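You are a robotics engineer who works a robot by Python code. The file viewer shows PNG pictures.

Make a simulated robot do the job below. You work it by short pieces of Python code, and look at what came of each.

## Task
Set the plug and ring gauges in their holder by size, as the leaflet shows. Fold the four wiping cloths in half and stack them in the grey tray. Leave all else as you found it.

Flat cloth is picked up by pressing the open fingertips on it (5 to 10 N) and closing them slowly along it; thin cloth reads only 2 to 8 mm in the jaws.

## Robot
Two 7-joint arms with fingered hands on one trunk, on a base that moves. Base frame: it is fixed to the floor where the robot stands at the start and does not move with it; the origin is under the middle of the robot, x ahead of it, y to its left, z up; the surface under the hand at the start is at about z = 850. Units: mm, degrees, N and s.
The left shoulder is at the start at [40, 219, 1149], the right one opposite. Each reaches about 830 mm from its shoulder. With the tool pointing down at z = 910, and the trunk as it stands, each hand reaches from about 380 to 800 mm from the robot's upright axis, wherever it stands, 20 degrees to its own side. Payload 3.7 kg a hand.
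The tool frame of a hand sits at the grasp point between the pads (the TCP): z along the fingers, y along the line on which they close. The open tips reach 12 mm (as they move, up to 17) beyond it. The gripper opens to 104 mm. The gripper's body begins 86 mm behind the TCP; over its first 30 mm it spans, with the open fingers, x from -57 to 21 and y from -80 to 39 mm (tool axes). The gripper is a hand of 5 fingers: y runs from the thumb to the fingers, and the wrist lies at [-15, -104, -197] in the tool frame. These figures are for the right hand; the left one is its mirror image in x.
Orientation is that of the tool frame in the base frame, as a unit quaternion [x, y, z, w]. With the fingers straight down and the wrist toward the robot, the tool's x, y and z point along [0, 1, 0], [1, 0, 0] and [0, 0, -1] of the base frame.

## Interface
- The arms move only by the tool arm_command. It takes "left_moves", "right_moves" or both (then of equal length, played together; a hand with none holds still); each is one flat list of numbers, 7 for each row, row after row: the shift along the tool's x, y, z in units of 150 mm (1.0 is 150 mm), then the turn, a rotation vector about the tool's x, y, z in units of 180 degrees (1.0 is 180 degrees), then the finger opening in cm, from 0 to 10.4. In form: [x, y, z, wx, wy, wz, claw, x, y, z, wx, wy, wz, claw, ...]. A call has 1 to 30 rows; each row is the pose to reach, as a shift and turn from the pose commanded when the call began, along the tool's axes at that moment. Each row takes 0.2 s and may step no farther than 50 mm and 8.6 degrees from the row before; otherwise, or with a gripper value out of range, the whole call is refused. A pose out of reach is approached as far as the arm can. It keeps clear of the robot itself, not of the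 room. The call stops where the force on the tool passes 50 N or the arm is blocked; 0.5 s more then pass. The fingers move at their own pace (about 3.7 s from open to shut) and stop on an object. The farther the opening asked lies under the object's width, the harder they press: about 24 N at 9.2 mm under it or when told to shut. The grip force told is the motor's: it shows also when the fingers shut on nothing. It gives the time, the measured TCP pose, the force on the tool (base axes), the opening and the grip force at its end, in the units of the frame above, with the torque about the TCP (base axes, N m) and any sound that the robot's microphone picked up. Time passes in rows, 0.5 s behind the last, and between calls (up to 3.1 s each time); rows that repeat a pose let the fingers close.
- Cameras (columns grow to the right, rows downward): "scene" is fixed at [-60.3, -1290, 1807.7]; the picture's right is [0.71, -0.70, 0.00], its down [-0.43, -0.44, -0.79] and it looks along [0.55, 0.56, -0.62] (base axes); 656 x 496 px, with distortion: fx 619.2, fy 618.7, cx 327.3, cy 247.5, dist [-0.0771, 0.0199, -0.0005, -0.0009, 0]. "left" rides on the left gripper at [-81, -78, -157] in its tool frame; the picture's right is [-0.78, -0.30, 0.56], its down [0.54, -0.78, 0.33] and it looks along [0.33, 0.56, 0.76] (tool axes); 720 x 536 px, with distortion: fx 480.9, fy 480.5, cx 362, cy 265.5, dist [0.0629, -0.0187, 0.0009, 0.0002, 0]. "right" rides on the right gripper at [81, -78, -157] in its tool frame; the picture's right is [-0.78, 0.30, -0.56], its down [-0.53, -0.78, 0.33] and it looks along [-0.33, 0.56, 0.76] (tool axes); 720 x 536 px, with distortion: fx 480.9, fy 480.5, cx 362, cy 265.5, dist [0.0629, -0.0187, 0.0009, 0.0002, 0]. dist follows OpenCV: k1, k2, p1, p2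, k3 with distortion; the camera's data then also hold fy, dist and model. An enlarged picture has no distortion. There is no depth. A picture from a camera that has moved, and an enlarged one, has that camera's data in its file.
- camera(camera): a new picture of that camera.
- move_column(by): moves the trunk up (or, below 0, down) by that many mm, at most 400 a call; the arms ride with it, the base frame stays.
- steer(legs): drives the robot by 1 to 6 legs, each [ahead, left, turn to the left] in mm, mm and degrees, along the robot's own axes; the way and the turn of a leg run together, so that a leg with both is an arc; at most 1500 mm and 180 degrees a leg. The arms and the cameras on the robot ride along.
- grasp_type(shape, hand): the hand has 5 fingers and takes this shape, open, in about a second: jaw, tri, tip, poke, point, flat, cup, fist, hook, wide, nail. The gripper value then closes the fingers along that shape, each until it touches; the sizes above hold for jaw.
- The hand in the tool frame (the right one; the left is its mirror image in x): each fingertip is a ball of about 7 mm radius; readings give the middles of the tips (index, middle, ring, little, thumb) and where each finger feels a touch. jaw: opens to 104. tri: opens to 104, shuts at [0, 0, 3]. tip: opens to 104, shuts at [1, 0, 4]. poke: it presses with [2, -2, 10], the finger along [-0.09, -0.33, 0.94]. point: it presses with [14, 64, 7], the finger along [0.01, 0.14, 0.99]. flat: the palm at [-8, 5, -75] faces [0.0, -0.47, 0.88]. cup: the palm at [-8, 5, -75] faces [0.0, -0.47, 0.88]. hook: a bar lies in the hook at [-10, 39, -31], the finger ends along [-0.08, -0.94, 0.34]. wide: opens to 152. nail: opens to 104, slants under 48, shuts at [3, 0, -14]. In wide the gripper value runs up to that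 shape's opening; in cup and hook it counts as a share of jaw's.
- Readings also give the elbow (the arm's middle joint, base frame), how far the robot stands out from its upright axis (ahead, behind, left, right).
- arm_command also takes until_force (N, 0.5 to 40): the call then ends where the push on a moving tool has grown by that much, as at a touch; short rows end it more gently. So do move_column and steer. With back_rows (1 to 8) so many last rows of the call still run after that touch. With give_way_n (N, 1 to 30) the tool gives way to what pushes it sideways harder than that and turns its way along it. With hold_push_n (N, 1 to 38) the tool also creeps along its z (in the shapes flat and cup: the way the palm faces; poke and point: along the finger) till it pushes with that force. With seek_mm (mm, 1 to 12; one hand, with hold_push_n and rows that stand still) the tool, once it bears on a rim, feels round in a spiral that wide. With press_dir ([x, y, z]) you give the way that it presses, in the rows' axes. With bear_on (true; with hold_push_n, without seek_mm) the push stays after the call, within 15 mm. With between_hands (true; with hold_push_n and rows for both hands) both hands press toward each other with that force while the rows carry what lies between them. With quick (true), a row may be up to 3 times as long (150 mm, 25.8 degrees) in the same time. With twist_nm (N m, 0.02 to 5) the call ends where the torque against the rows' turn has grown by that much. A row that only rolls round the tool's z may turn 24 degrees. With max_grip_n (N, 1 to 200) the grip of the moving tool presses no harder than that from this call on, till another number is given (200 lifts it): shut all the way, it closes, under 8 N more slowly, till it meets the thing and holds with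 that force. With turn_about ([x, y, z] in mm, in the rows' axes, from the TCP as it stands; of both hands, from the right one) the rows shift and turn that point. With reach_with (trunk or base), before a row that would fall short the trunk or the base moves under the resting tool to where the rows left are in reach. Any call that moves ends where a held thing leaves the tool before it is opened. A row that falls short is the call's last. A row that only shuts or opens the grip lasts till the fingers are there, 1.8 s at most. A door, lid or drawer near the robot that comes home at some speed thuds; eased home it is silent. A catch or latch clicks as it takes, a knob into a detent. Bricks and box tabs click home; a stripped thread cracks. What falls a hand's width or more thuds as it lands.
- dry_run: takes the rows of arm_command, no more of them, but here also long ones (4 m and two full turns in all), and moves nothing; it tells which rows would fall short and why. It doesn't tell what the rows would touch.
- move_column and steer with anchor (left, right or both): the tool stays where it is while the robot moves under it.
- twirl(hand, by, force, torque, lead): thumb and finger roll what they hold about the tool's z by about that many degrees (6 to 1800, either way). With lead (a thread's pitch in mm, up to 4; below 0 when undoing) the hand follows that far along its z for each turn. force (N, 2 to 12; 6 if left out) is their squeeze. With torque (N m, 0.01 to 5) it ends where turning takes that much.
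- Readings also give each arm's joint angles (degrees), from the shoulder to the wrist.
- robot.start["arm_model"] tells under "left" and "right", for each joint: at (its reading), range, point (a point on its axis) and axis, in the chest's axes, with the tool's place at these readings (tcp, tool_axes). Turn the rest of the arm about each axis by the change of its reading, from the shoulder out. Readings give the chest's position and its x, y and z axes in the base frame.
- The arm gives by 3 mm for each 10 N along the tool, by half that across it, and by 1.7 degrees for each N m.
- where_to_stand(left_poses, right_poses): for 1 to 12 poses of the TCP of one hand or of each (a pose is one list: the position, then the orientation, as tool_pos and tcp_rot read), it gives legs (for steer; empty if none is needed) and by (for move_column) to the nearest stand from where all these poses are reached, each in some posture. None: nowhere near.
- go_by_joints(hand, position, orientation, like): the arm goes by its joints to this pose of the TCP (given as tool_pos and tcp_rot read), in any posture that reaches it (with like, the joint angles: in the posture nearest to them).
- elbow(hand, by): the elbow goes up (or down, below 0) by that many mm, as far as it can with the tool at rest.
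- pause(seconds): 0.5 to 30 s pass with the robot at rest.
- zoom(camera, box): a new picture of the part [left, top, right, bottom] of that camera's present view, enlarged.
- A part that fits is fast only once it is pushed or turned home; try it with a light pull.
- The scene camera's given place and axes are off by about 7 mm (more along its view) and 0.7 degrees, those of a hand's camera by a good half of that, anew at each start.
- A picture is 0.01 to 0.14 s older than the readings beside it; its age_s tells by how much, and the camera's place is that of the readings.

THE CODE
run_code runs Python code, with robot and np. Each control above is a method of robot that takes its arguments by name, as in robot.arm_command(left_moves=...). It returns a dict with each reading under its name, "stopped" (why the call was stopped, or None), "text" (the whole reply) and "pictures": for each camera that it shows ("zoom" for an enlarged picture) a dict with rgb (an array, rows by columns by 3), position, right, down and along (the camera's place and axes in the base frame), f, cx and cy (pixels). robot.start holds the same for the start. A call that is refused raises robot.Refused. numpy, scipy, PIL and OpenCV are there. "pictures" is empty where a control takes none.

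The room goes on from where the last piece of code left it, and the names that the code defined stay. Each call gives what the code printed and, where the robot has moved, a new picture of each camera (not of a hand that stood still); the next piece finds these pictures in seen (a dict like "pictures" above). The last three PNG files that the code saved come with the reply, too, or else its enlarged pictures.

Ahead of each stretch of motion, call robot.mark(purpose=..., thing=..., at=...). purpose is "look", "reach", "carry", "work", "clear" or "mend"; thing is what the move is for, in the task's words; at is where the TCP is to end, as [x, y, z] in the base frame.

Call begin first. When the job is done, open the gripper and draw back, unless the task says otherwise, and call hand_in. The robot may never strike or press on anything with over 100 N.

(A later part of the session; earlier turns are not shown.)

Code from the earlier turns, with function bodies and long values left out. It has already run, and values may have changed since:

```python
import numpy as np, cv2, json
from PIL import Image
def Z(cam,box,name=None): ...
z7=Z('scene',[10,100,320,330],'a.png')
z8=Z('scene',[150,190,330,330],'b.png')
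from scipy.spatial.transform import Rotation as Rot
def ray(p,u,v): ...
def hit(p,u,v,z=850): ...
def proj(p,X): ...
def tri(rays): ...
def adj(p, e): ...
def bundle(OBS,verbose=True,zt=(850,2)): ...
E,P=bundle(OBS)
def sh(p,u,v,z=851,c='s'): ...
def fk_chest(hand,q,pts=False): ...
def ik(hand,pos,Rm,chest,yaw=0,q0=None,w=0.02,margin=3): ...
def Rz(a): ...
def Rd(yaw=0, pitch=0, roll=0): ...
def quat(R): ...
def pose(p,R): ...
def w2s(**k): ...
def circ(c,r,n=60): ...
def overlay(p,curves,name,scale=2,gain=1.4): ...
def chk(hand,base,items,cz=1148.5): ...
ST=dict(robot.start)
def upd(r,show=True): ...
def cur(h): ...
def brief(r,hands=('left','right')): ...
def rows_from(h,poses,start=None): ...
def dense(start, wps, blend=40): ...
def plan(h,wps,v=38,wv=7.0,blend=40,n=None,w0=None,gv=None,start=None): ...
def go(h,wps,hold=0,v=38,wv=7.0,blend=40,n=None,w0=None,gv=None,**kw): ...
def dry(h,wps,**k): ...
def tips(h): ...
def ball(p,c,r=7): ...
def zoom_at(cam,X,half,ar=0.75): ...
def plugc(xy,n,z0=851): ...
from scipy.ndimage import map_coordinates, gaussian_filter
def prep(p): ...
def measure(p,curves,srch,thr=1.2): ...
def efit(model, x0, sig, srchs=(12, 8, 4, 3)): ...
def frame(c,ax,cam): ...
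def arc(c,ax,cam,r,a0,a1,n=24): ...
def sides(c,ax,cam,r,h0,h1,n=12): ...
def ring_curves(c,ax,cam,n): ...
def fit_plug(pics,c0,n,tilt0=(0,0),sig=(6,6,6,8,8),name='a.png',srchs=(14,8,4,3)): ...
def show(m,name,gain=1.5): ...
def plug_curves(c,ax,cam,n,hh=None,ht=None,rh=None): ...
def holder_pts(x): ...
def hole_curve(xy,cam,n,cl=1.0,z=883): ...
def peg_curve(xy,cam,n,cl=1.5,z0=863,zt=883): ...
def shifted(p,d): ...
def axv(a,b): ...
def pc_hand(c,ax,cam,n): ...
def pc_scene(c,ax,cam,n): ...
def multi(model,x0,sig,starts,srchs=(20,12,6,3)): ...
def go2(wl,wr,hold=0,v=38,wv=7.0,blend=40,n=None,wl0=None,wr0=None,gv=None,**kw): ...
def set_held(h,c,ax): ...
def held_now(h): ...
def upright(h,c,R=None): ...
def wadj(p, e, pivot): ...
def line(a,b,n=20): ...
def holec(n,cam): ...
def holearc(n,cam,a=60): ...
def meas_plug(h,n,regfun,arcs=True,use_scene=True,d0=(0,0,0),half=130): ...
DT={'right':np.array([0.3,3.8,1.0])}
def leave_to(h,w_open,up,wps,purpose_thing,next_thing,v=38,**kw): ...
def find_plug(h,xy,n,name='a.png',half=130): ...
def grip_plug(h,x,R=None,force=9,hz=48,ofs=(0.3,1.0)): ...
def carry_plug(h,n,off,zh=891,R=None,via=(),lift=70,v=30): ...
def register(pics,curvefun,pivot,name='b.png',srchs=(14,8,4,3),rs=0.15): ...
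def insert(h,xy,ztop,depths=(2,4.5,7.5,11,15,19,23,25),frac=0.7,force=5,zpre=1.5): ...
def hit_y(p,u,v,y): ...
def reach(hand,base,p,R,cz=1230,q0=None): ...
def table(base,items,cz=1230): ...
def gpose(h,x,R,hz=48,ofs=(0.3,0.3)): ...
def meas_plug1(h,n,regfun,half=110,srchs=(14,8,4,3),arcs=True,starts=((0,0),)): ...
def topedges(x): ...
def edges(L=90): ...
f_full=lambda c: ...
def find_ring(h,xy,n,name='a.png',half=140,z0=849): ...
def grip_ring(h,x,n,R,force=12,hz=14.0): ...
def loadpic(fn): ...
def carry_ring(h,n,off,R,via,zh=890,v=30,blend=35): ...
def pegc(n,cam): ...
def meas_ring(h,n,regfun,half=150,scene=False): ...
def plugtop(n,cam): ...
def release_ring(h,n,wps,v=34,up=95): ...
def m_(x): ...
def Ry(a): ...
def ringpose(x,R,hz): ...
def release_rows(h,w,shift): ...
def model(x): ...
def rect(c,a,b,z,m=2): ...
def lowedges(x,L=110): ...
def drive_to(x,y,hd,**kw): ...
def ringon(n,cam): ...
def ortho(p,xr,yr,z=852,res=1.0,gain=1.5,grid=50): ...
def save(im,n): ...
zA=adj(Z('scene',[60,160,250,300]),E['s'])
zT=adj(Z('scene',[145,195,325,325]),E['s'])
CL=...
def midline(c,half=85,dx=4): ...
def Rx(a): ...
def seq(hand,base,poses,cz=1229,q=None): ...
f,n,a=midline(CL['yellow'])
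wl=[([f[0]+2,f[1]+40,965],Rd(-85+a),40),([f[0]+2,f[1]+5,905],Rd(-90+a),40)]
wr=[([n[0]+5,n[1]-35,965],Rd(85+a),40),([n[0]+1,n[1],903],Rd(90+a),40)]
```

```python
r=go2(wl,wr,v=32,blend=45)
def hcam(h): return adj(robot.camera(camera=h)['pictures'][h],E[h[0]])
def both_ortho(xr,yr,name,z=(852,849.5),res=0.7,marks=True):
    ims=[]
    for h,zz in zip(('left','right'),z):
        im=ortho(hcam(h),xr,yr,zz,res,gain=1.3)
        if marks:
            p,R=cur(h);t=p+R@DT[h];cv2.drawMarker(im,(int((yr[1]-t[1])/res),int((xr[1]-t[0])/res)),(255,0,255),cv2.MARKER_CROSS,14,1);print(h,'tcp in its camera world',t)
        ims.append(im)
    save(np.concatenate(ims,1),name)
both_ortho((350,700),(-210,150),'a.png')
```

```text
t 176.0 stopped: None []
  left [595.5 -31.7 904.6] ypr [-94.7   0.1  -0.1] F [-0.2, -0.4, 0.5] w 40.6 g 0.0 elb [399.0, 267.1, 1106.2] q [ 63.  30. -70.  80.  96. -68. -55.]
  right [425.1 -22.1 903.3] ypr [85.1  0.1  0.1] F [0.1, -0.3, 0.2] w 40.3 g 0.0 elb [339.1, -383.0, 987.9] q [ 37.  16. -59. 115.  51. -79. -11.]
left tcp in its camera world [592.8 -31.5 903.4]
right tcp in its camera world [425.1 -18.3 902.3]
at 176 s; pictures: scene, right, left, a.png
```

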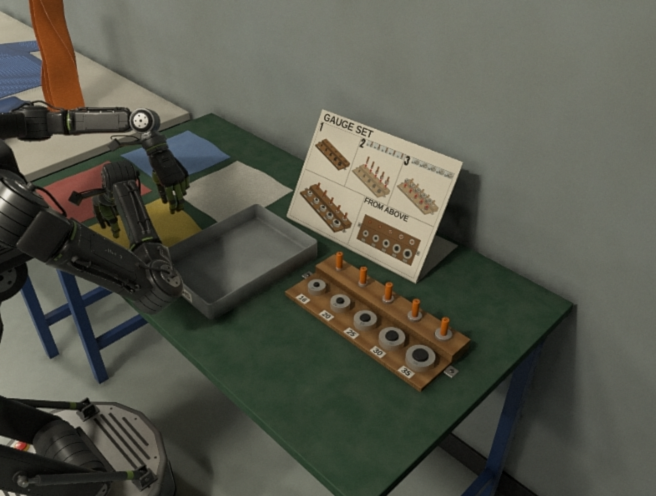

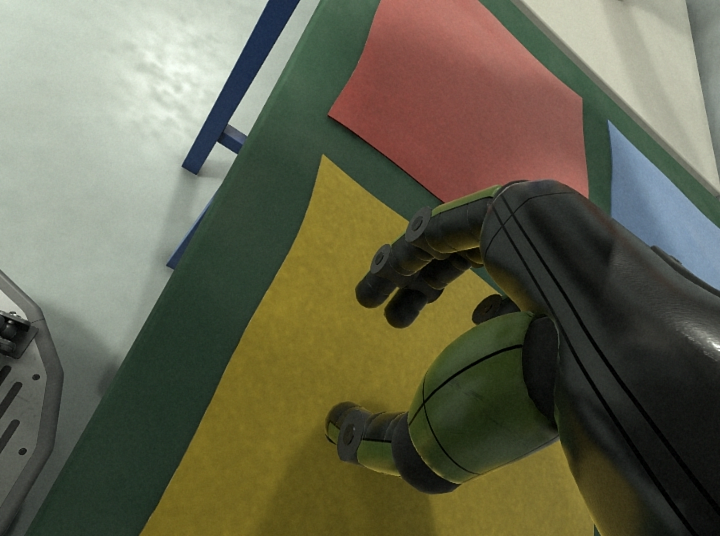

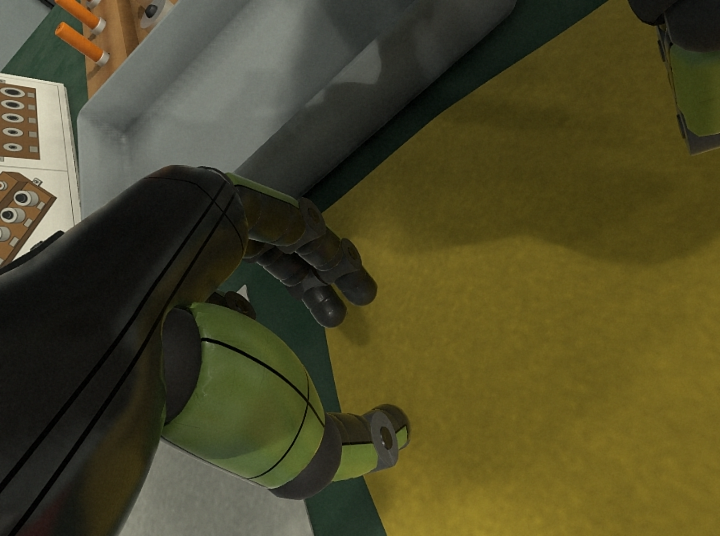

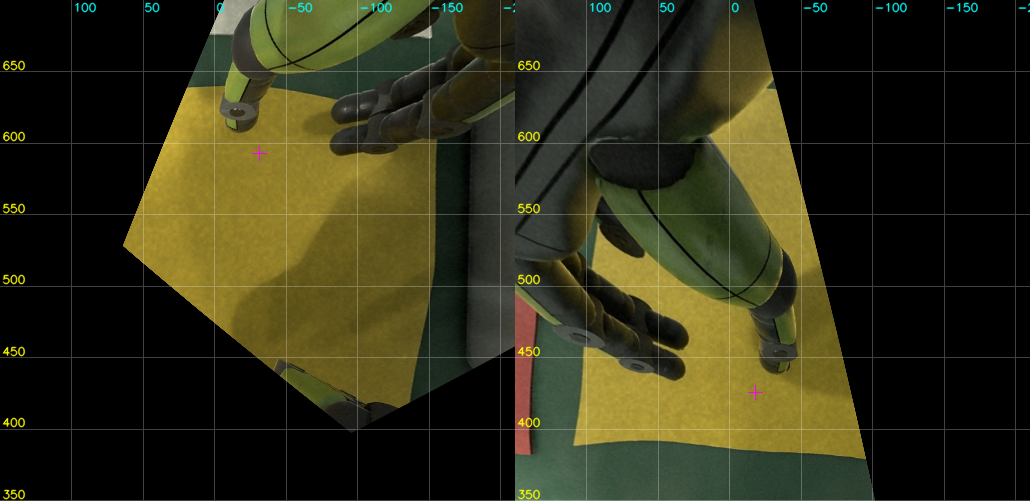

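```python
def pinch(dl,dr,zl=867,zr=863.5,w0=40,push=6,grip=18,step=4):
    pl,Rl=cur('left');pr,Rr=cur('right')
    tl=np.array([pl[0]+dl[0],pl[1]+dl[1],zl]);tr=np.array([pr[0]+dr[0],pr[1]+dr[1],zr])
    go2([(tl+[0,0,15],Rl,w0),(tl,Rl,w0)],[(tr+[0,0,15],Rr,w0),(tr,Rr,w0)],v=14)
    ws=[w0]*5+list(np.arange(w0-step,0,-step))+[0,0,0]
    rows=sum([[0,0,0,0,0,0,float(w)/10] for w in ws],[])
    r=brief(robot.arm_command(left_moves=rows,right_moves=rows,hold_push_n=push,max_grip_n=grip))
    for h in('left','right'): print(ST[h+'_fingertips'],r.get(h+'_touch'))
    return r
robot.mark(purpose='work',thing='yellow wiping cloth',at=[595.5,-28,862])
r=pinch((0,3.5),(0,-1.4))
ra=zoom_at('right',cur('right')[0],130);la=zoom_at('left',cur('left')[0],130)
```

```text
t 177.4 stopped: None []
  left [596.2 -28.5 867.6] ypr [-94.7   0.2  -0.1] F [0.1, -0.3, 0.7] w 40.6 g 0.0 elb [394.9, 263.1, 1094.1] q [ 61.  29. -72.  76.  96. -65. -59.]
  right [425.4 -23.3 863.1] ypr [85.2  0.1  0.1] F [-0.1, 0.1, 0.1] w 40.3 g 0.1 elb [322.0, -389.0, 978.1] q [ 34.  17. -61. 111.  49. -74. -15.]
t 179.6 stopped: stopped in row 7 (left hand): the held thing left the tool; the commanded pose is now the measured one []
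  left [595.6 -31.4 862.4] ypr [-94.7  -0.2  -0.1] F [0.3, -0.8, 2.8] w 31.4 g 0.1 elb [394.0, 259.8, 1090.0] q [ 60.  28. -72.  76.  96. -64. -59.]
  right [425.3 -22.1 862.3] ypr [85.2 -0.2  0. ] F [0.4, 0.6, 3.4] w 28.3 g 0.1 elb [322.1, -389.1, 977.0] q [ 34.  17. -61. 111.  49. -73. -15.]
[[-8.8, 23.3, 4.6], [9.0, 21.5, 3.3], [25.5, -7.2, -55.6], [36.6, -8.3, -61.9], [-0.4, -22.6, 2.4]] None
[[8.9, 22.7, 3.7], [-9.5, 21.8, 3.8], [-24.5, -7.6, -57.6], [-37.1, -9.2, -61.5], [0.0, -20.4, 2.6]] None
at 180 s; pictures: scene, right, left, 315_zoom.png, 317_zoom.png
```

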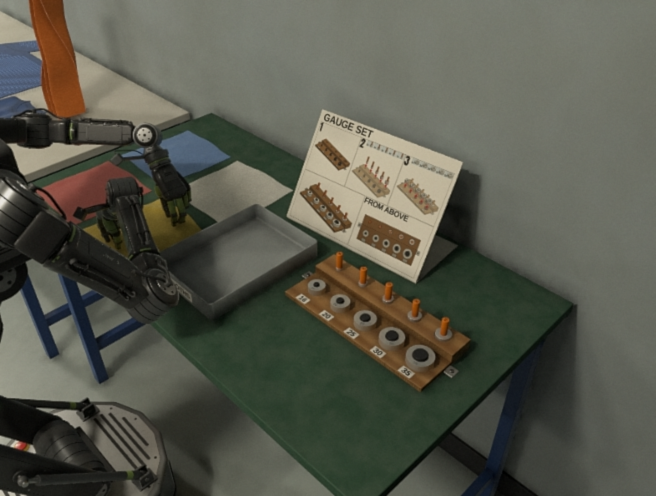

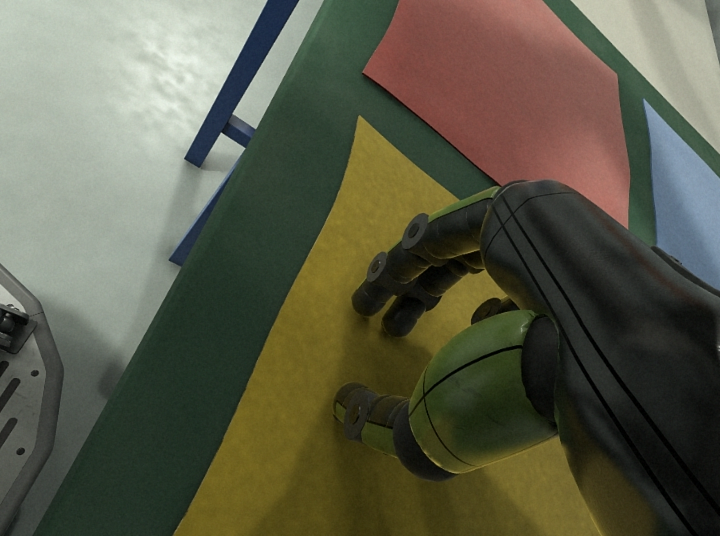

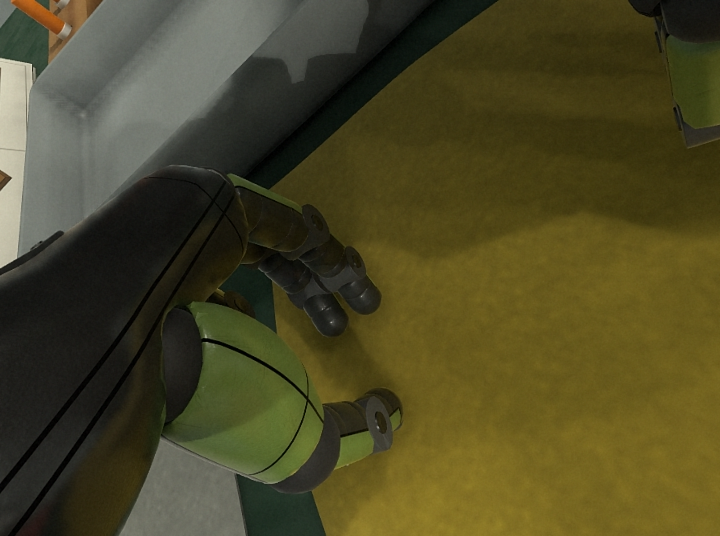

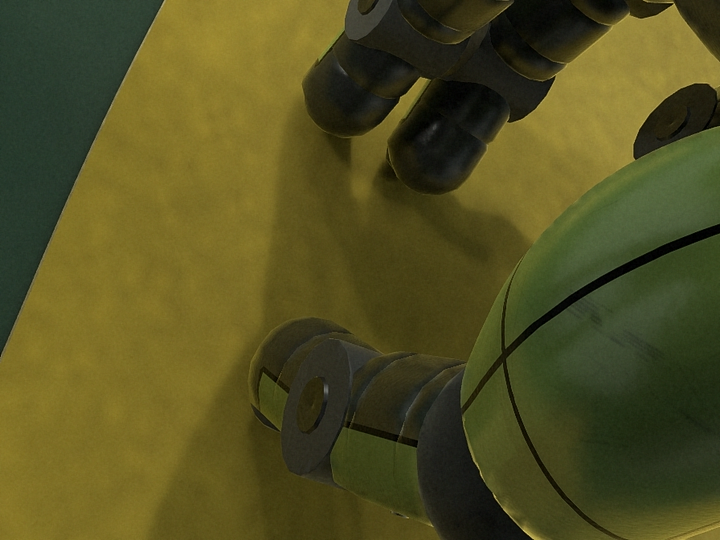

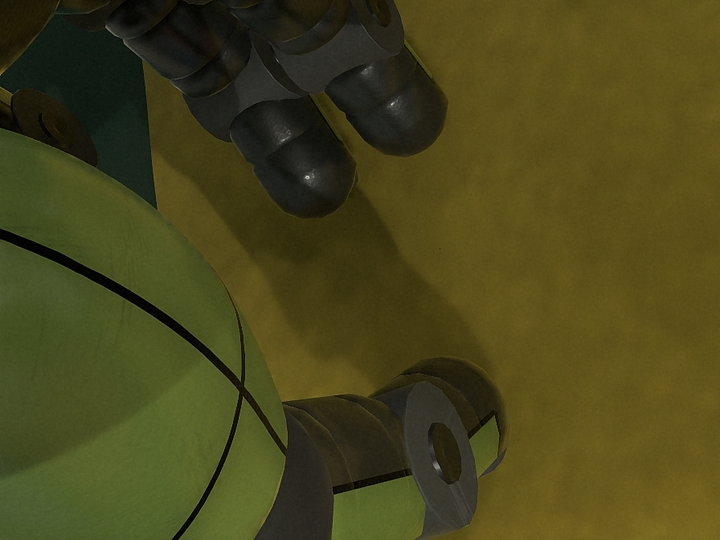

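```python
print(r['text'])
both_ortho((350,700),(-210,150),'a.png')
im=ra['rgb'].astype(float);save(np.clip((im-20)*2.2,0,255).astype(np.uint8),'b.png')
```

```text
time: 179.6
left_tool_pos: [595.6, -31.4, 862.4]
left_tcp_rot: [0.999, -0.041, -0.001, 0.002]
left_ft_force: [0.3, -0.8, 2.8]
left_mean force: [-0.79, -0.56, 3.51]
left_moment: [-0.04, -0.03, 0.04]
left_width: 31.4
left_grasp_force: 0.1
left_shape: tri
left_fingertips: [[-8.8, 23.3, 4.6], [9.0, 21.5, 3.3], [25.5, -7.2, -55.6], [36.6, -8.3, -61.9], [-0.4, -22.6, 2.4]]
left_joint angles: [59.9, 28.4, -72.0, 75.5, 95.5, -64.2, -59.4]
left_elbow: [394.0, 259.8, 1090.0]
right_tool_pos: [425.3, -22.1, 862.3]
right_tcp_rot: [0.042, 0.999, 0.002, 0.0]
right_ft_force: [0.4, 0.6, 3.4]
right_mean force: [-0.09, -0.76, 5.29]
right_moment: [0.01, 0.06, 0.01]
right_width: 28.3
right_grasp_force: 0.1
right_shape: tri
right_fingertips: [[8.9, 22.7, 3.7], [-9.5, 21.8, 3.8], [-24.5, -7.6, -57.6], [-37.1, -9.2, -61.5], [0.0, -20.4, 2.6]]
right_joint angles: [33.5, 17.0, -61.0, 110.8, 48.8, -73.4, -14.7]
right_elbow: [322.1, -389.1, 977.0]
left joints allow a turn about the tool's z of: [110.0, -220.0]
right joints allow a turn about the tool's z of: [90.0, -180.0]
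trunk travel left (down, up): [-466.0, 5.0]
robot x, y, heading: [101.9, -91.2, 0.1]
stands out: [570.0, 290.0, 430.0, 360.0]
chest position: [105.5, -94.0, 1228.6]
chest axes: [[1.0, 0.0035, -0.0022], [-0.0035, 1.0, -0.0003], [0.0022, 0.0003, 1.0]]
stopped in row 7 (left hand): the held thing left the tool; the commanded pose is now the measured one
left tcp in its camera world [592.9 -31.2 861.2]
right tcp in its camera world [425.3 -18.3 861.3]
at 180 s; pictures: a.png, b.png
```

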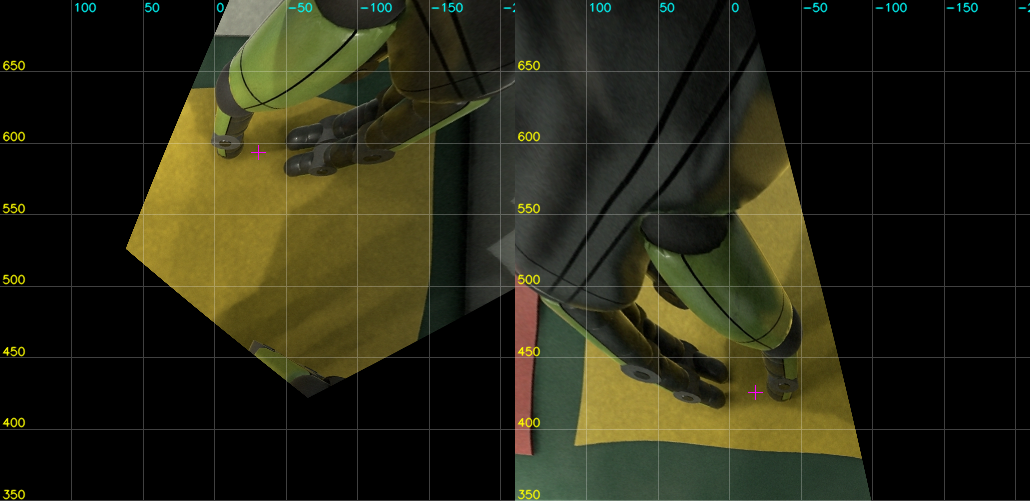

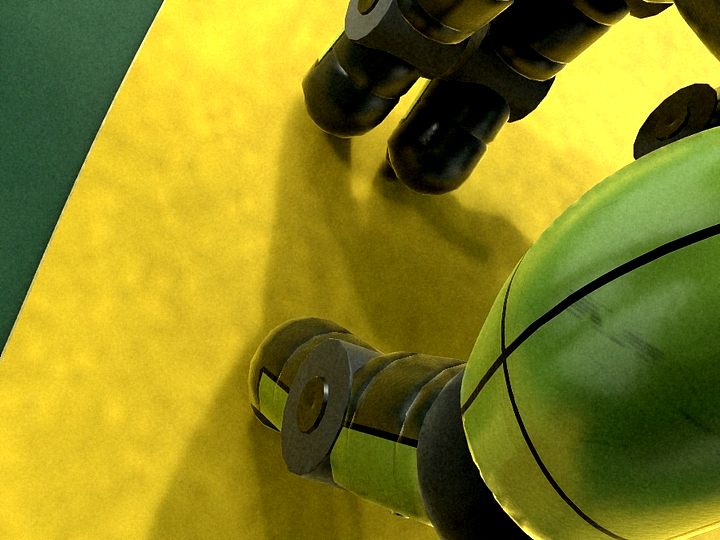

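```python
zz=adj(Z('right',[160,100,400,280]),E['r']);zz2=adj(Z('right',[150,280,390,535]),E['r'])
import matplotlib;matplotlib.use('Agg');import matplotlib.pyplot as plt
fig,ax=plt.subplots(2,1,figsize=(12,7))
for p,yr in((zz,(5,105)),(zz2,(-85,0))):
    im=ortho(p,(365,405),yr,849.5,0.1,gain=1,grid=0).astype(float);s=gaussian_filter(im[...,0],2)
    xs=[];ys=[]
    for c in range(0,im.shape[1],5):
        col=s[:,c];k=np.argmin(np.gradient(col));
        if col.max()>60: xs.append(405-0.1*k);ys.append(yr[1]-0.1*c)
    ax[0].plot(ys,xs,'.',ms=2);xs=np.array(xs);ys=np.array(ys);ax[1].plot(ys[4:-4],(xs[8:]-xs[:-8])/(ys[8:]-ys[:-8]),'.',ms=2)
ax[1].set_ylim(-.3,.3);ax[0].grid();ax[1].grid();fig.savefig('a.png',dpi=90)
```

```text
Traceback (most recent call last):
  File "code82", line 3, in <module>
    import matplotlib;matplotlib.use('Agg');import matplotlib.pyplot as plt
    ^^^^^^^^^^^^^^^^^
ModuleNotFoundError: No module named 'matplotlib'
at 180 s; pictures: 321_zoom.png, 322_zoom.png
```

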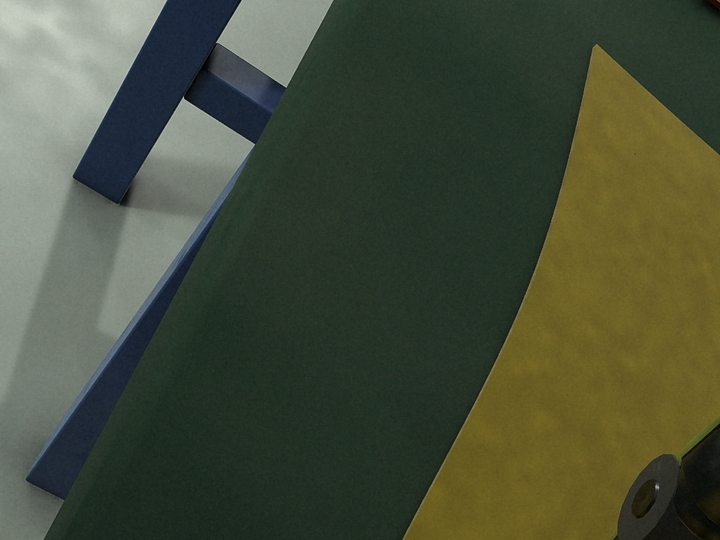

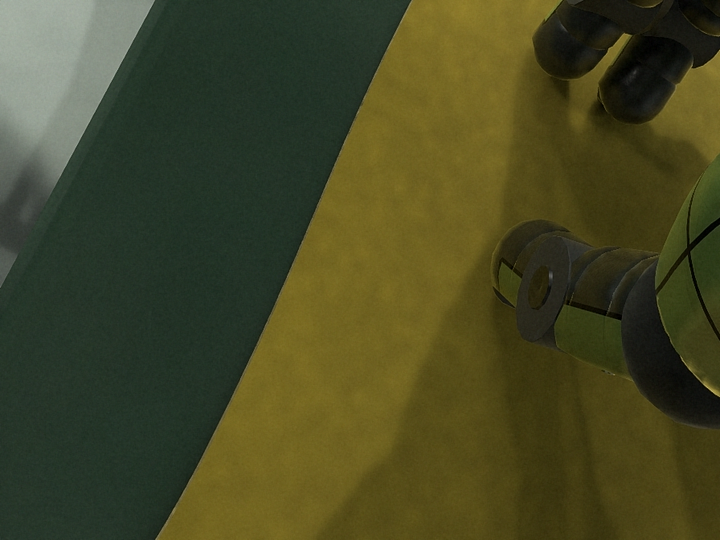

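```python
ws=[30]*5+list(np.arange(27,0,-3.0))+[0,0,0]
rows=sum([[0,0,0,0,0,0,float(w)/10] for w in ws],[])
r=brief(robot.arm_command(left_moves=rows,right_moves=rows,hold_push_n=8,max_grip_n=200))
for h in('left','right'): print(ST[h+'_fingertips'],r.get(h+'_touch'),r.get(h+'_mean force'))
ra=zoom_at('right',cur('right')[0],130);la=zoom_at('left',cur('left')[0],130)
```

```text
t 182.6 stopped: stopped in row 10 (left hand): the held thing left the tool; the commanded pose is now the measured one []
  left [596.5 -34.8 861.5] ypr [-94.8  -0.9  -0.3] F [-0.7, -1.9, 1.3] w 10.9 g 11.6 elb [394.0, 257.1, 1088.1] q [ 60.  28. -72.  75.  96. -64. -60.]
  right [426.1 -20.7 861.1] ypr [85.2 -0.6  0. ] F [0.4, 0.2, 0.0] w 15.7 g 8.9 elb [321.0, -389.1, 977.0] q [ 33.  17. -61. 111.  49. -73. -15.]
[[-7.8, 12.3, 2.8], [9.6, 7.5, 1.9], [24.8, -7.0, -58.8], [35.9, -8.1, -65.5], [-1.2, -2.6, -0.8]] None [-0.2, -2.08, 6.7]
[[8.4, 11.8, 2.3], [-9.3, 9.6, 2.0], [-23.9, -6.5, -60.0], [-35.8, -8.4, -65.9], [1.2, -3.3, -1.2]] None [0.13, 1.64, 7.14]
at 183 s; pictures: scene, right, left, 325_zoom.png, 327_zoom.png
```

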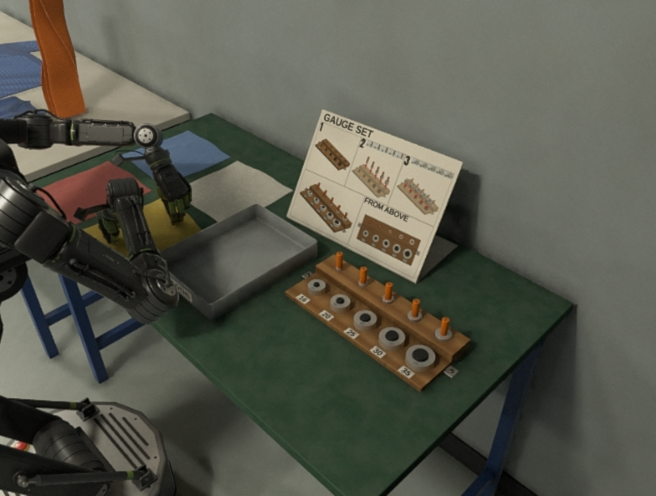

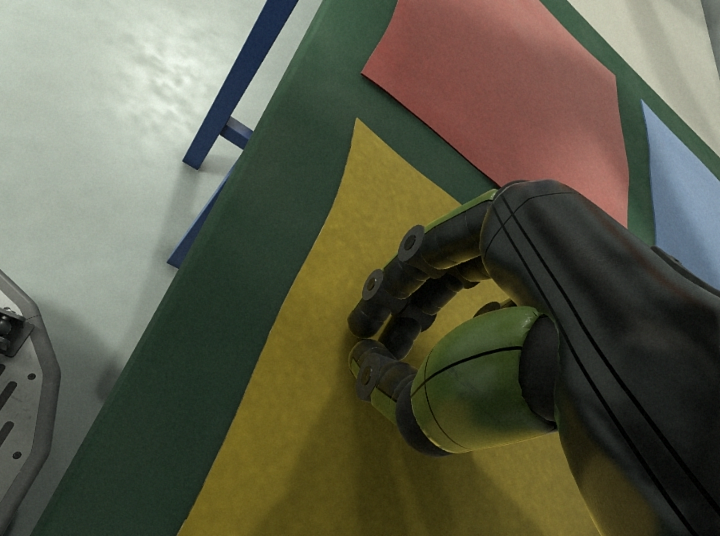

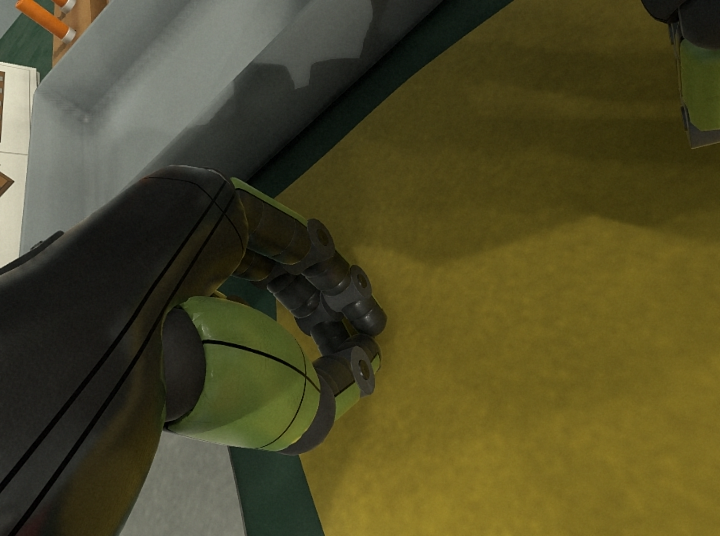

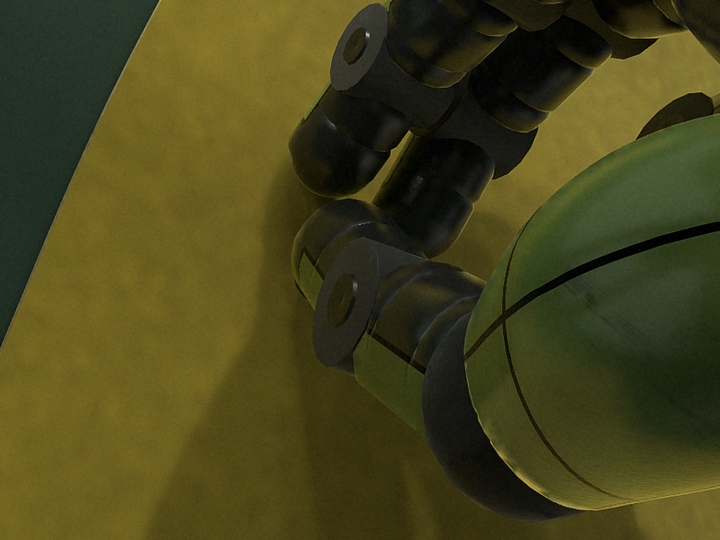

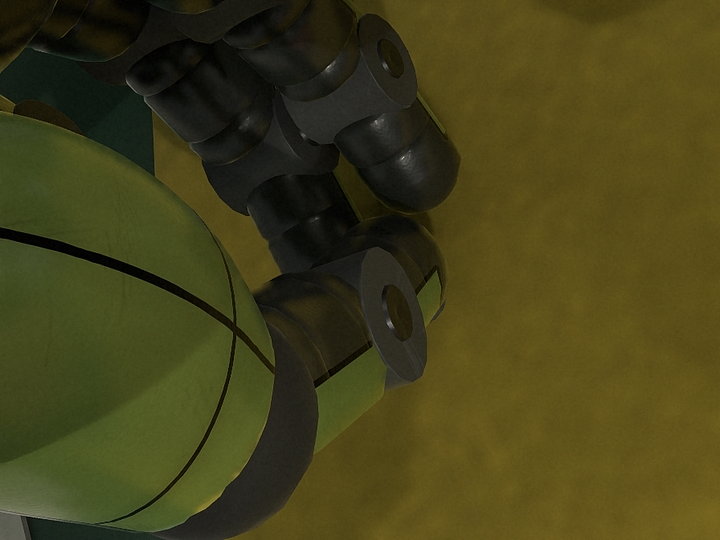

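```python
both_ortho((350,700),(-210,150),'a.png')
sa=Z('scene',[80,170,230,290],'b.png')
```

```text
left tcp in its camera world [593.8 -34.6 860.3]
right tcp in its camera world [426.1 -16.9 860.1]
at 183 s; pictures: a.png, b.png
```

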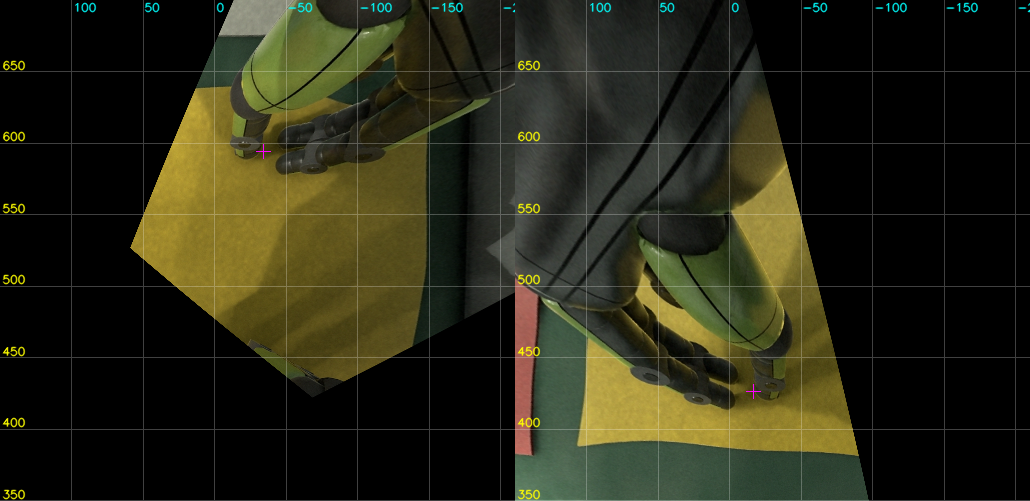

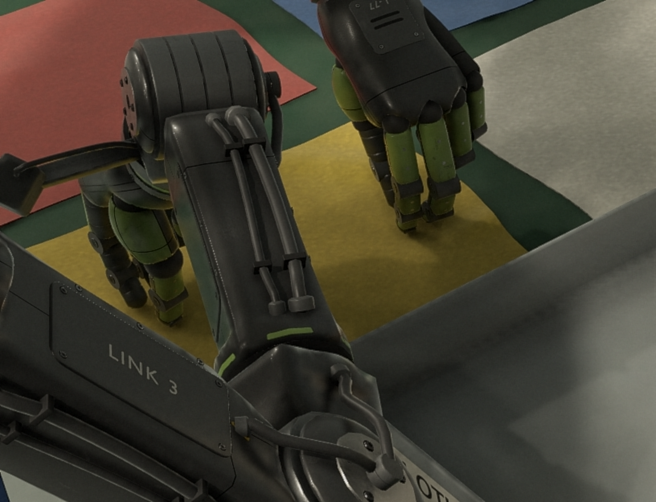

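```python
robot.mark(purpose='mend',thing='yellow wiping cloth',at=[596,-24,863])
pl,Rl=cur('left');pr,Rr=cur('right')
r=go2([([596,-26,880],Rd(-92.5),22)],[([426,-25,879],Rd(87.5),22)],v=12)
brief(robot.grasp_type(shape='jaw',hand='left'),('left',));brief(robot.grasp_type(shape='jaw',hand='right'),('right',))
r=go2([([596,-24,865],Rd(-92.5),104)],[([426,-26,863.5],Rd(87.5),104)],v=8)
for h in('left','right'): print(ST[h+'_fingertips'],r.get(h+'_touch'),r.get(h+'_moment'))
both_ortho((350,700),(-210,150),'a.png')
```

```text
t 184.6 stopped: None []
  left [595.8 -25.2 879.2] ypr [-92.6  -0.1   0.2] F [0.1, -0.7, 0.2] w 21.3 g 0.0 elb [391.0, 271.0, 1097.0] q [ 61.  31. -71.  79.  94. -64. -55.]
  right [426.  -25.3 878.9] ypr [87.5 -0.  -0.2] F [0.4, -0.3, -0.1] w 22.4 g 0.1 elb [331.0, -390.0, 983.9] q [ 36.  17. -60. 112.  52. -76. -16.]
t 185.5 stopped: None []
  left [595.8 -25.4 879.1] ypr [-92.6  -0.1   0.3] F [0.1, -0.7, 0.0] w 96.0 g 0.1 elb [391.0, 271.0, 1097.0] q [ 61.  31. -71.  79.  94. -64. -56.]
t 186.4 stopped: None []
  right [425.7 -24.9 878.9] ypr [87.5 -0.  -0.2] F [0.2, -0.2, -0.1] w 94.4 g 0.0 elb [331.0, -390.0, 983.9] q [ 36.  17. -60. 112.  52. -76. -16.]
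t 187.6 stopped: None []
  left [596.4 -24.  865. ] ypr [-92.1   0.2  -0.2] F [-0.3, -0.5, 0.1] w 96.0 g 0.0 elb [390.1, 267.1, 1090.8] q [ 60.  30. -71.  77.  94. -64. -56.]
  right [426.1 -26.2 863.8] ypr [87.5 -0.  -0.2] F [0.5, 0.0, 0.2] w 95.8 g 0.1 elb [325.0, -392.0, 981.1] q [ 34.  18. -61. 111.  51. -74. -17.]
[[-5.7, 57.7, 3.7], [10.3, 58.3, 4.3], [27.4, 59.3, 0.1], [43.5, 55.3, -18.7], [-0.1, -59.1, 2.5]] None [-0.01, -0.08, 0.06]
[[5.8, 58.0, 3.1], [-11.2, 58.7, 4.0], [-26.4, 59.7, 0.6], [-43.6, 54.7, -16.9], [0.1, -60.1, 0.3]] None [0.0, 0.07, 0.03]
left tcp in its camera world [593.7 -23.9 863.8]
right tcp in its camera world [426.  -22.4 862.8]
at 188 s; pictures: scene, right, left, a.png
```

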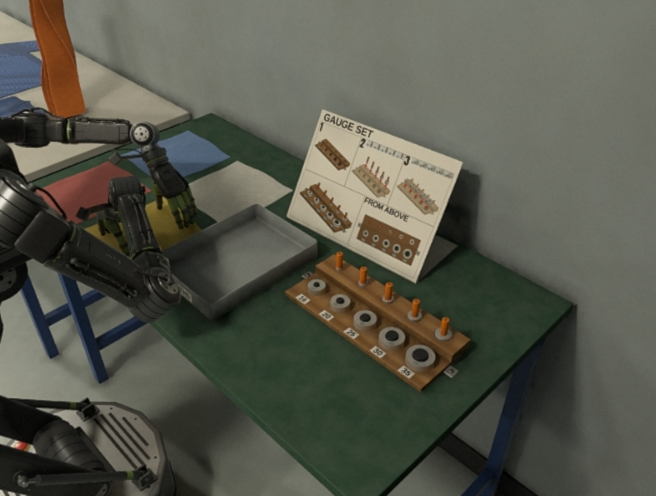

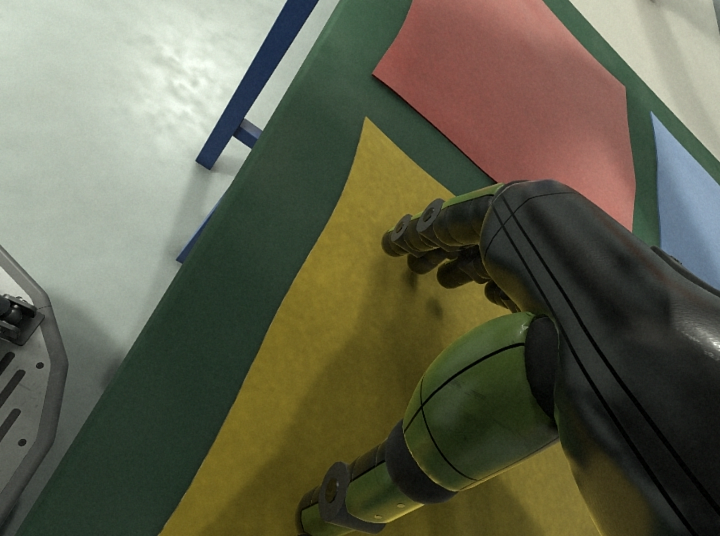

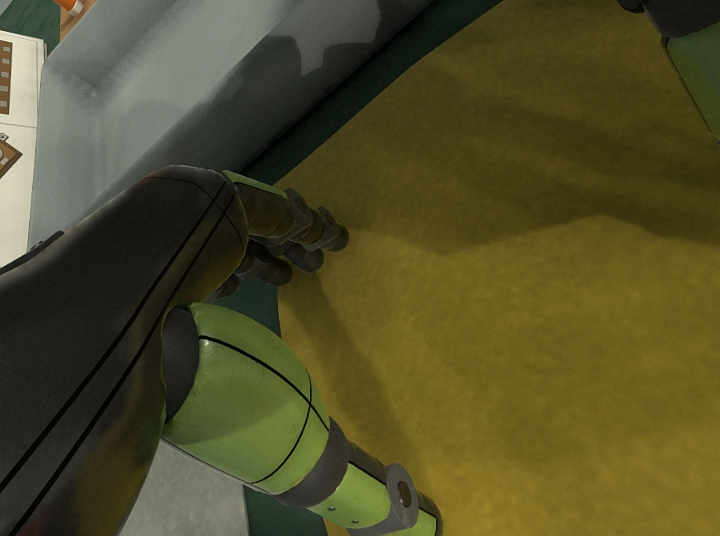

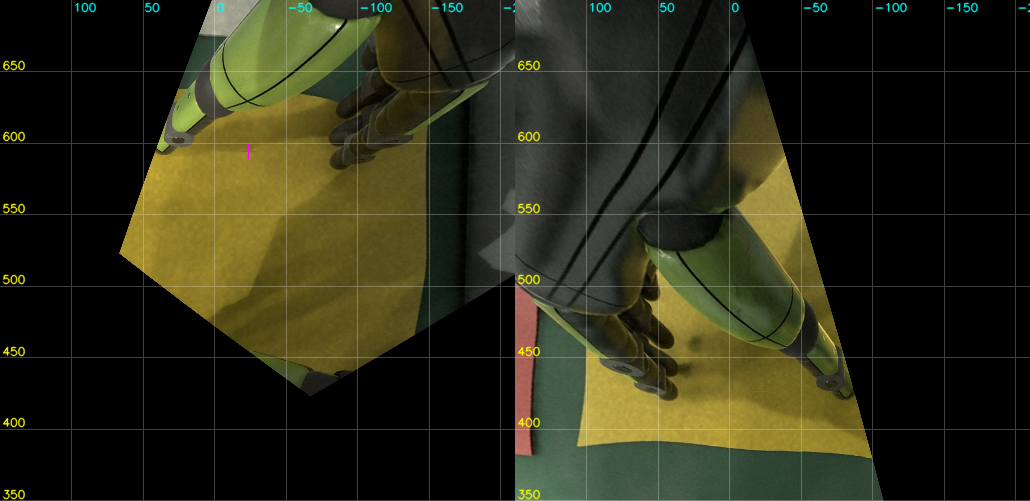

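```python
robot.mark(purpose='work',thing='yellow wiping cloth',at=[596,-24,862])
def closerows(ws,push=7,**kw):
    rows=sum([[0,0,0,0,0,0,float(w)/10] for w in ws],[])
    r=brief(robot.arm_command(left_moves=rows,right_moves=rows,hold_push_n=push,**kw))
    for h in('left','right'): print(ST[h+'_fingertips'],r.get(h+'_touch'),r.get(h+'_mean force'),r.get(h+'_moment'))
    return r
r=closerows([104]*6+list(np.arange(100,62,-4.0)))
both_ortho((350,700),(-210,150),'a.png')
```

```text
t 194.6 stopped: None []
  left [596.4 -25.  862.1] ypr [-92.2   0.1   0.1] F [0.3, -2.0, 6.7] w 50.4 g 2.3 elb [390.0, 266.0, 1088.8] q [ 59.  30. -71.  77.  94. -63. -57.]
  right [425.7 -26.5 861.8] ypr [87.5 -0.1  0. ] F [-0.7, -2.8, 8.6] w 66.6 g 14.1 elb [325.1, -392.1, 980.0] q [ 34.  18. -61. 110.  51. -73. -18.]
[[-6.3, 31.0, 3.8], [11.1, 35.4, 3.2], [27.1, 29.2, 0.1], [42.3, 31.5, -11.8], [-0.1, -30.8, 3.7]] None [-0.21, 0.57, 6.3] [-0.16, -0.08, 0.01]
[[5.9, 36.4, 3.9], [-10.7, 40.3, 3.6], [-27.4, 34.4, -0.3], [-41.9, 35.7, -12.0], [-0.5, -44.6, 3.1]] None [0.28, 0.19, 6.64] [-0.17, 0.04, 0.02]
left tcp in its camera world [593.7 -24.9 860.9]
right tcp in its camera world [425.6 -22.7 860.8]
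at 195 s; pictures: scene, right, left, a.png
```

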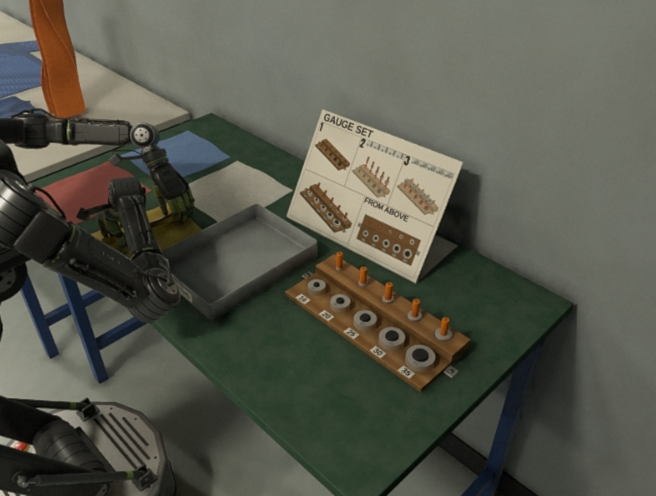

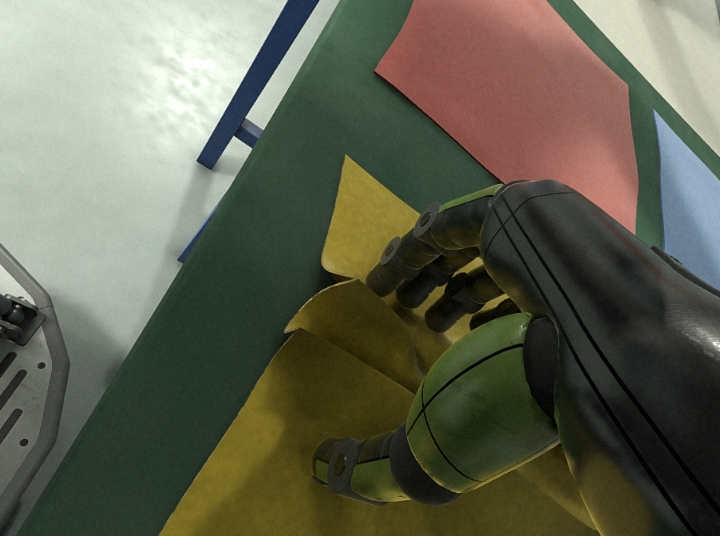

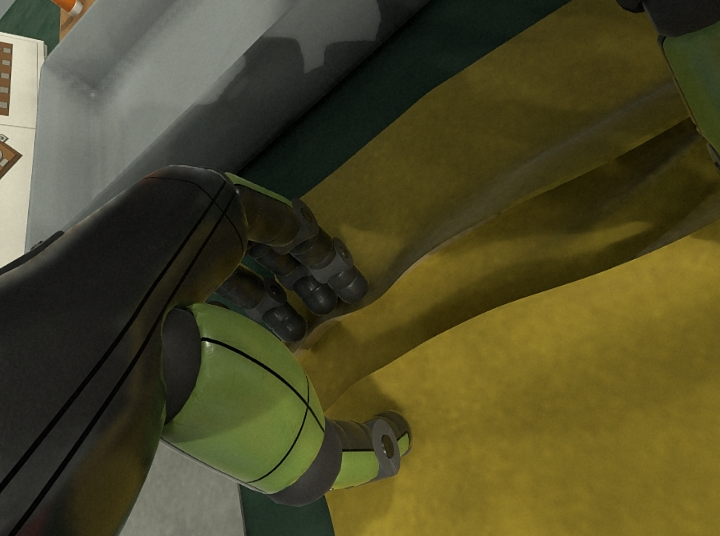

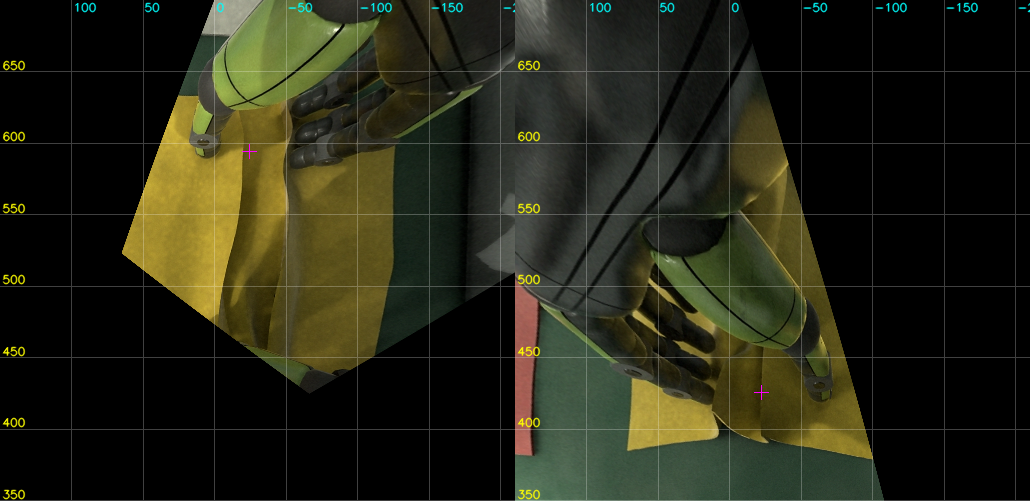

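```python
def ZB(cam,box,name,g=1.7):
    z=Z(cam,box);save(np.clip(z['rgb']*float(g),0,255).astype(np.uint8),name);return adj(z,E[cam[0]])
q1=ZB('right',[240,190,480,400],'a.png',2.2);q2=ZB('left',[270,100,720,440],'b.png',2.0);q3=ZB('scene',[90,180,210,275],'c.png',2)
```

```text
at 196 s; pictures: a.png, b.png, c.png
```

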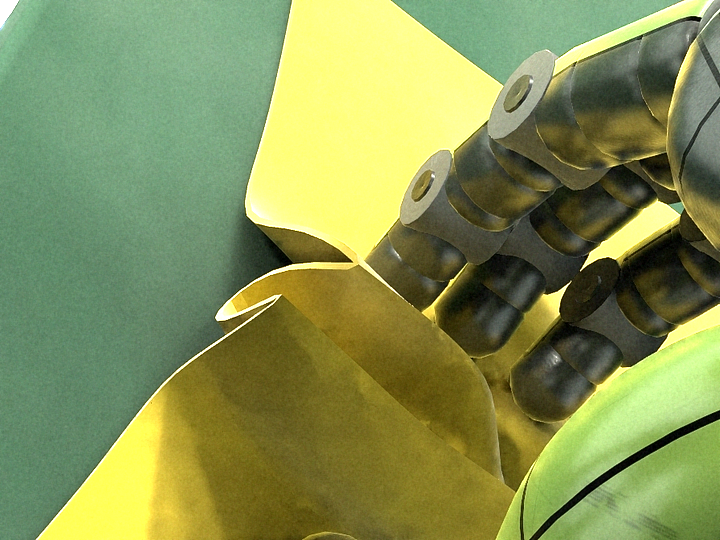

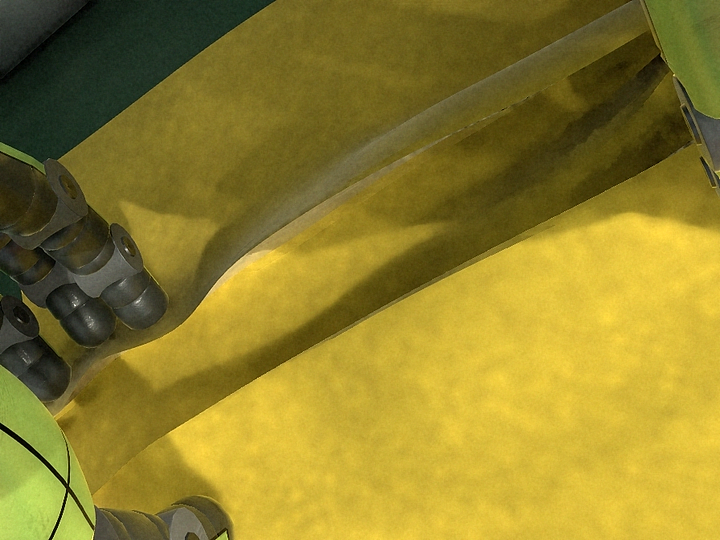

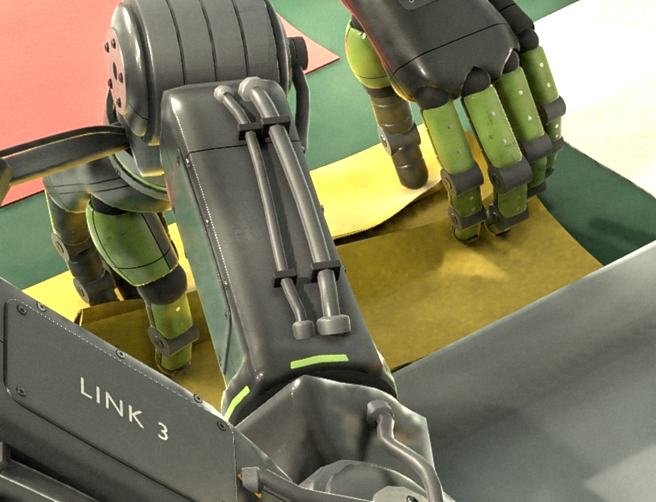

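```python
def hit_x(p,u,v,x):
    o,d=ray(p,u,v);return o+d*(x-o[0])/d[0]
pts=[(292,0),(268,100),(247,205),(250,217),(305,232),(357,263),(300,265),(260,280),(218,318),(245,308),(277,296),(235,335),(190,360),(150,400),(40,538)]
for X in(390,395):
    Q=np.array([hit_x(q1,u,v,X) for u,v in pts]);print(X);print(np.c_[Q[:,1:],np.r_[0,np.cumsum(np.linalg.norm(np.diff(Q,axis=0),axis=1))]].round(0).tolist())
print([hit(q1,u,v,849.5).round(0).tolist() for u,v in[(247,205),(218,318),(150,400),(40,538)]])
print(r['text'])
```

```text
390
[[58.0, 840.0, 0.0], [27.0, 850.0, 32.0], [0.0, 860.0, 61.0], [-3.0, 864.0, 66.0], [-15.0, 886.0, 92.0], [-26.0, 905.0, 113.0], [-21.0, 889.0, 130.0], [-19.0, 877.0, 142.0], [-22.0, 867.0, 152.0], [-23.0, 876.0, 161.0], [-24.0, 885.0, 170.0], [-28.0, 876.0, 180.0], [-28.0, 862.0, 194.0], [-32.0, 852.0, 204.0], [-50.0, 828.0, 235.0]]
395
[[73.0, 824.0, 0.0], [39.0, 835.0, 35.0], [10.0, 846.0, 67.0], [6.0, 850.0, 72.0], [-7.0, 874.0, 100.0], [-20.0, 894.0, 124.0], [-14.0, 877.0, 142.0], [-12.0, 864.0, 155.0], [-15.0, 853.0, 166.0], [-16.0, 862.0, 176.0], [-18.0, 873.0, 186.0], [-21.0, 862.0, 197.0], [-21.0, 848.0, 211.0], [-26.0, 837.0, 223.0], [-46.0, 810.0, 256.0]]
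[[394.0, 7.0, 850.0], [396.0, -13.0, 850.0], [391.0, -31.0, 850.0], [384.0, -56.0, 850.0]]
time: 194.6
left_tool_pos: [596.4, -25.0, 862.1]
left_tcp_rot: [1.0, -0.019, 0.001, -0.001]
left_ft_force: [0.3, -2.0, 6.7]
left_mean force: [-0.21, 0.57, 6.3]
left_moment: [-0.16, -0.08, 0.01]
left_width: 50.4
left_grasp_force: 2.3
left_shape: jaw
left_fingertips: [[-6.3, 31.0, 3.8], [11.1, 35.4, 3.2], [27.1, 29.2, 0.1], [42.3, 31.5, -11.8], [-0.1, -30.8, 3.7]]
left_joint angles: [59.2, 29.6, -71.2, 76.9, 93.9, -63.3, -57.0]
left_elbow: [390.0, 266.0, 1088.8]
right_tool_pos: [425.7, -26.5, 861.8]
right_tcp_rot: [0.022, 1.0, 0.001, 0.0]
right_ft_force: [-0.7, -2.8, 8.6]
right_mean force: [0.28, 0.19, 6.64]
right_moment: [-0.17, 0.04, 0.02]
right_width: 66.6
right_grasp_force: 14.1
right_shape: jaw
right_fingertips: [[5.9, 36.4, 3.9], [-10.7, 40.3, 3.6], [-27.4, 34.4, -0.3], [-41.9, 35.7, -12.0], [-0.5, -44.6, 3.1]]
right_joint angles: [34.2, 17.6, -61.1, 110.2, 51.3, -73.2, -17.6]
right_elbow: [325.1, -392.1, 980.0]
left joints allow a turn about the tool's z of: [110.0, -210.0]
right joints allow a turn about the tool's z of: [100.0, -180.0]
trunk travel left (down, up): [-466.0, 5.0]
robot x, y, heading: [101.8, -91.3, 0.1]
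stands out: [560.0, 290.0, 440.0, 370.0]
chest position: [104.5, -94.1, 1228.5]
chest axes: [[1.0, 0.0029, -0.0014], [-0.0029, 1.0, -0.0001], [0.0014, 0.0001, 1.0]]
at 196 s; pictures: none, as the robot has not moved
```

```python
robot.mark(purpose='mend',thing='yellow wiping cloth',at=[596,-24,862])
r=closerows(list(np.arange(69,104.1,5.0))+[104]*4,push=6)
both_ortho((350,700),(-210,150),'a.png')
```

```text
t 202.5 stopped: None []
  left [596.5 -22.5 861.3] ypr [-92.1  -0.3   0. ] F [-0.2, 2.2, 5.8] w 103.9 g 0.1 elb [388.0, 268.1, 1087.9] q [ 59.  30. -71.  77.  94. -63. -57.]
  right [425.9 -24.9 860.2] ypr [87.5 -0.3 -0.1] F [1.0, 0.0, 5.6] w 94.6 g 0.0 elb [324.1, -392.0, 979.9] q [ 34.  18. -61. 110.  51. -73. -18.]
[[-6.6, 59.1, 2.4], [10.0, 59.9, 4.1], [28.4, 58.7, -0.1], [43.0, 57.1, -18.9], [0.3, -60.8, 2.8]] None [0.09, 2.46, 5.93] [-0.33, -0.06, 0.04]
[[6.3, 57.9, 2.3], [-10.8, 61.0, 3.1], [-28.0, 58.9, -0.4], [-42.7, 53.8, -17.0], [0.1, -61.0, 0.6]] None [-0.1, -1.26, 5.81] [0.24, 0.0, 0.04]
left tcp in its camera world [593.8 -22.4 860.1]
right tcp in its camera world [425.8 -21.1 859.2]
at 203 s; pictures: scene, right, left, a.png
```

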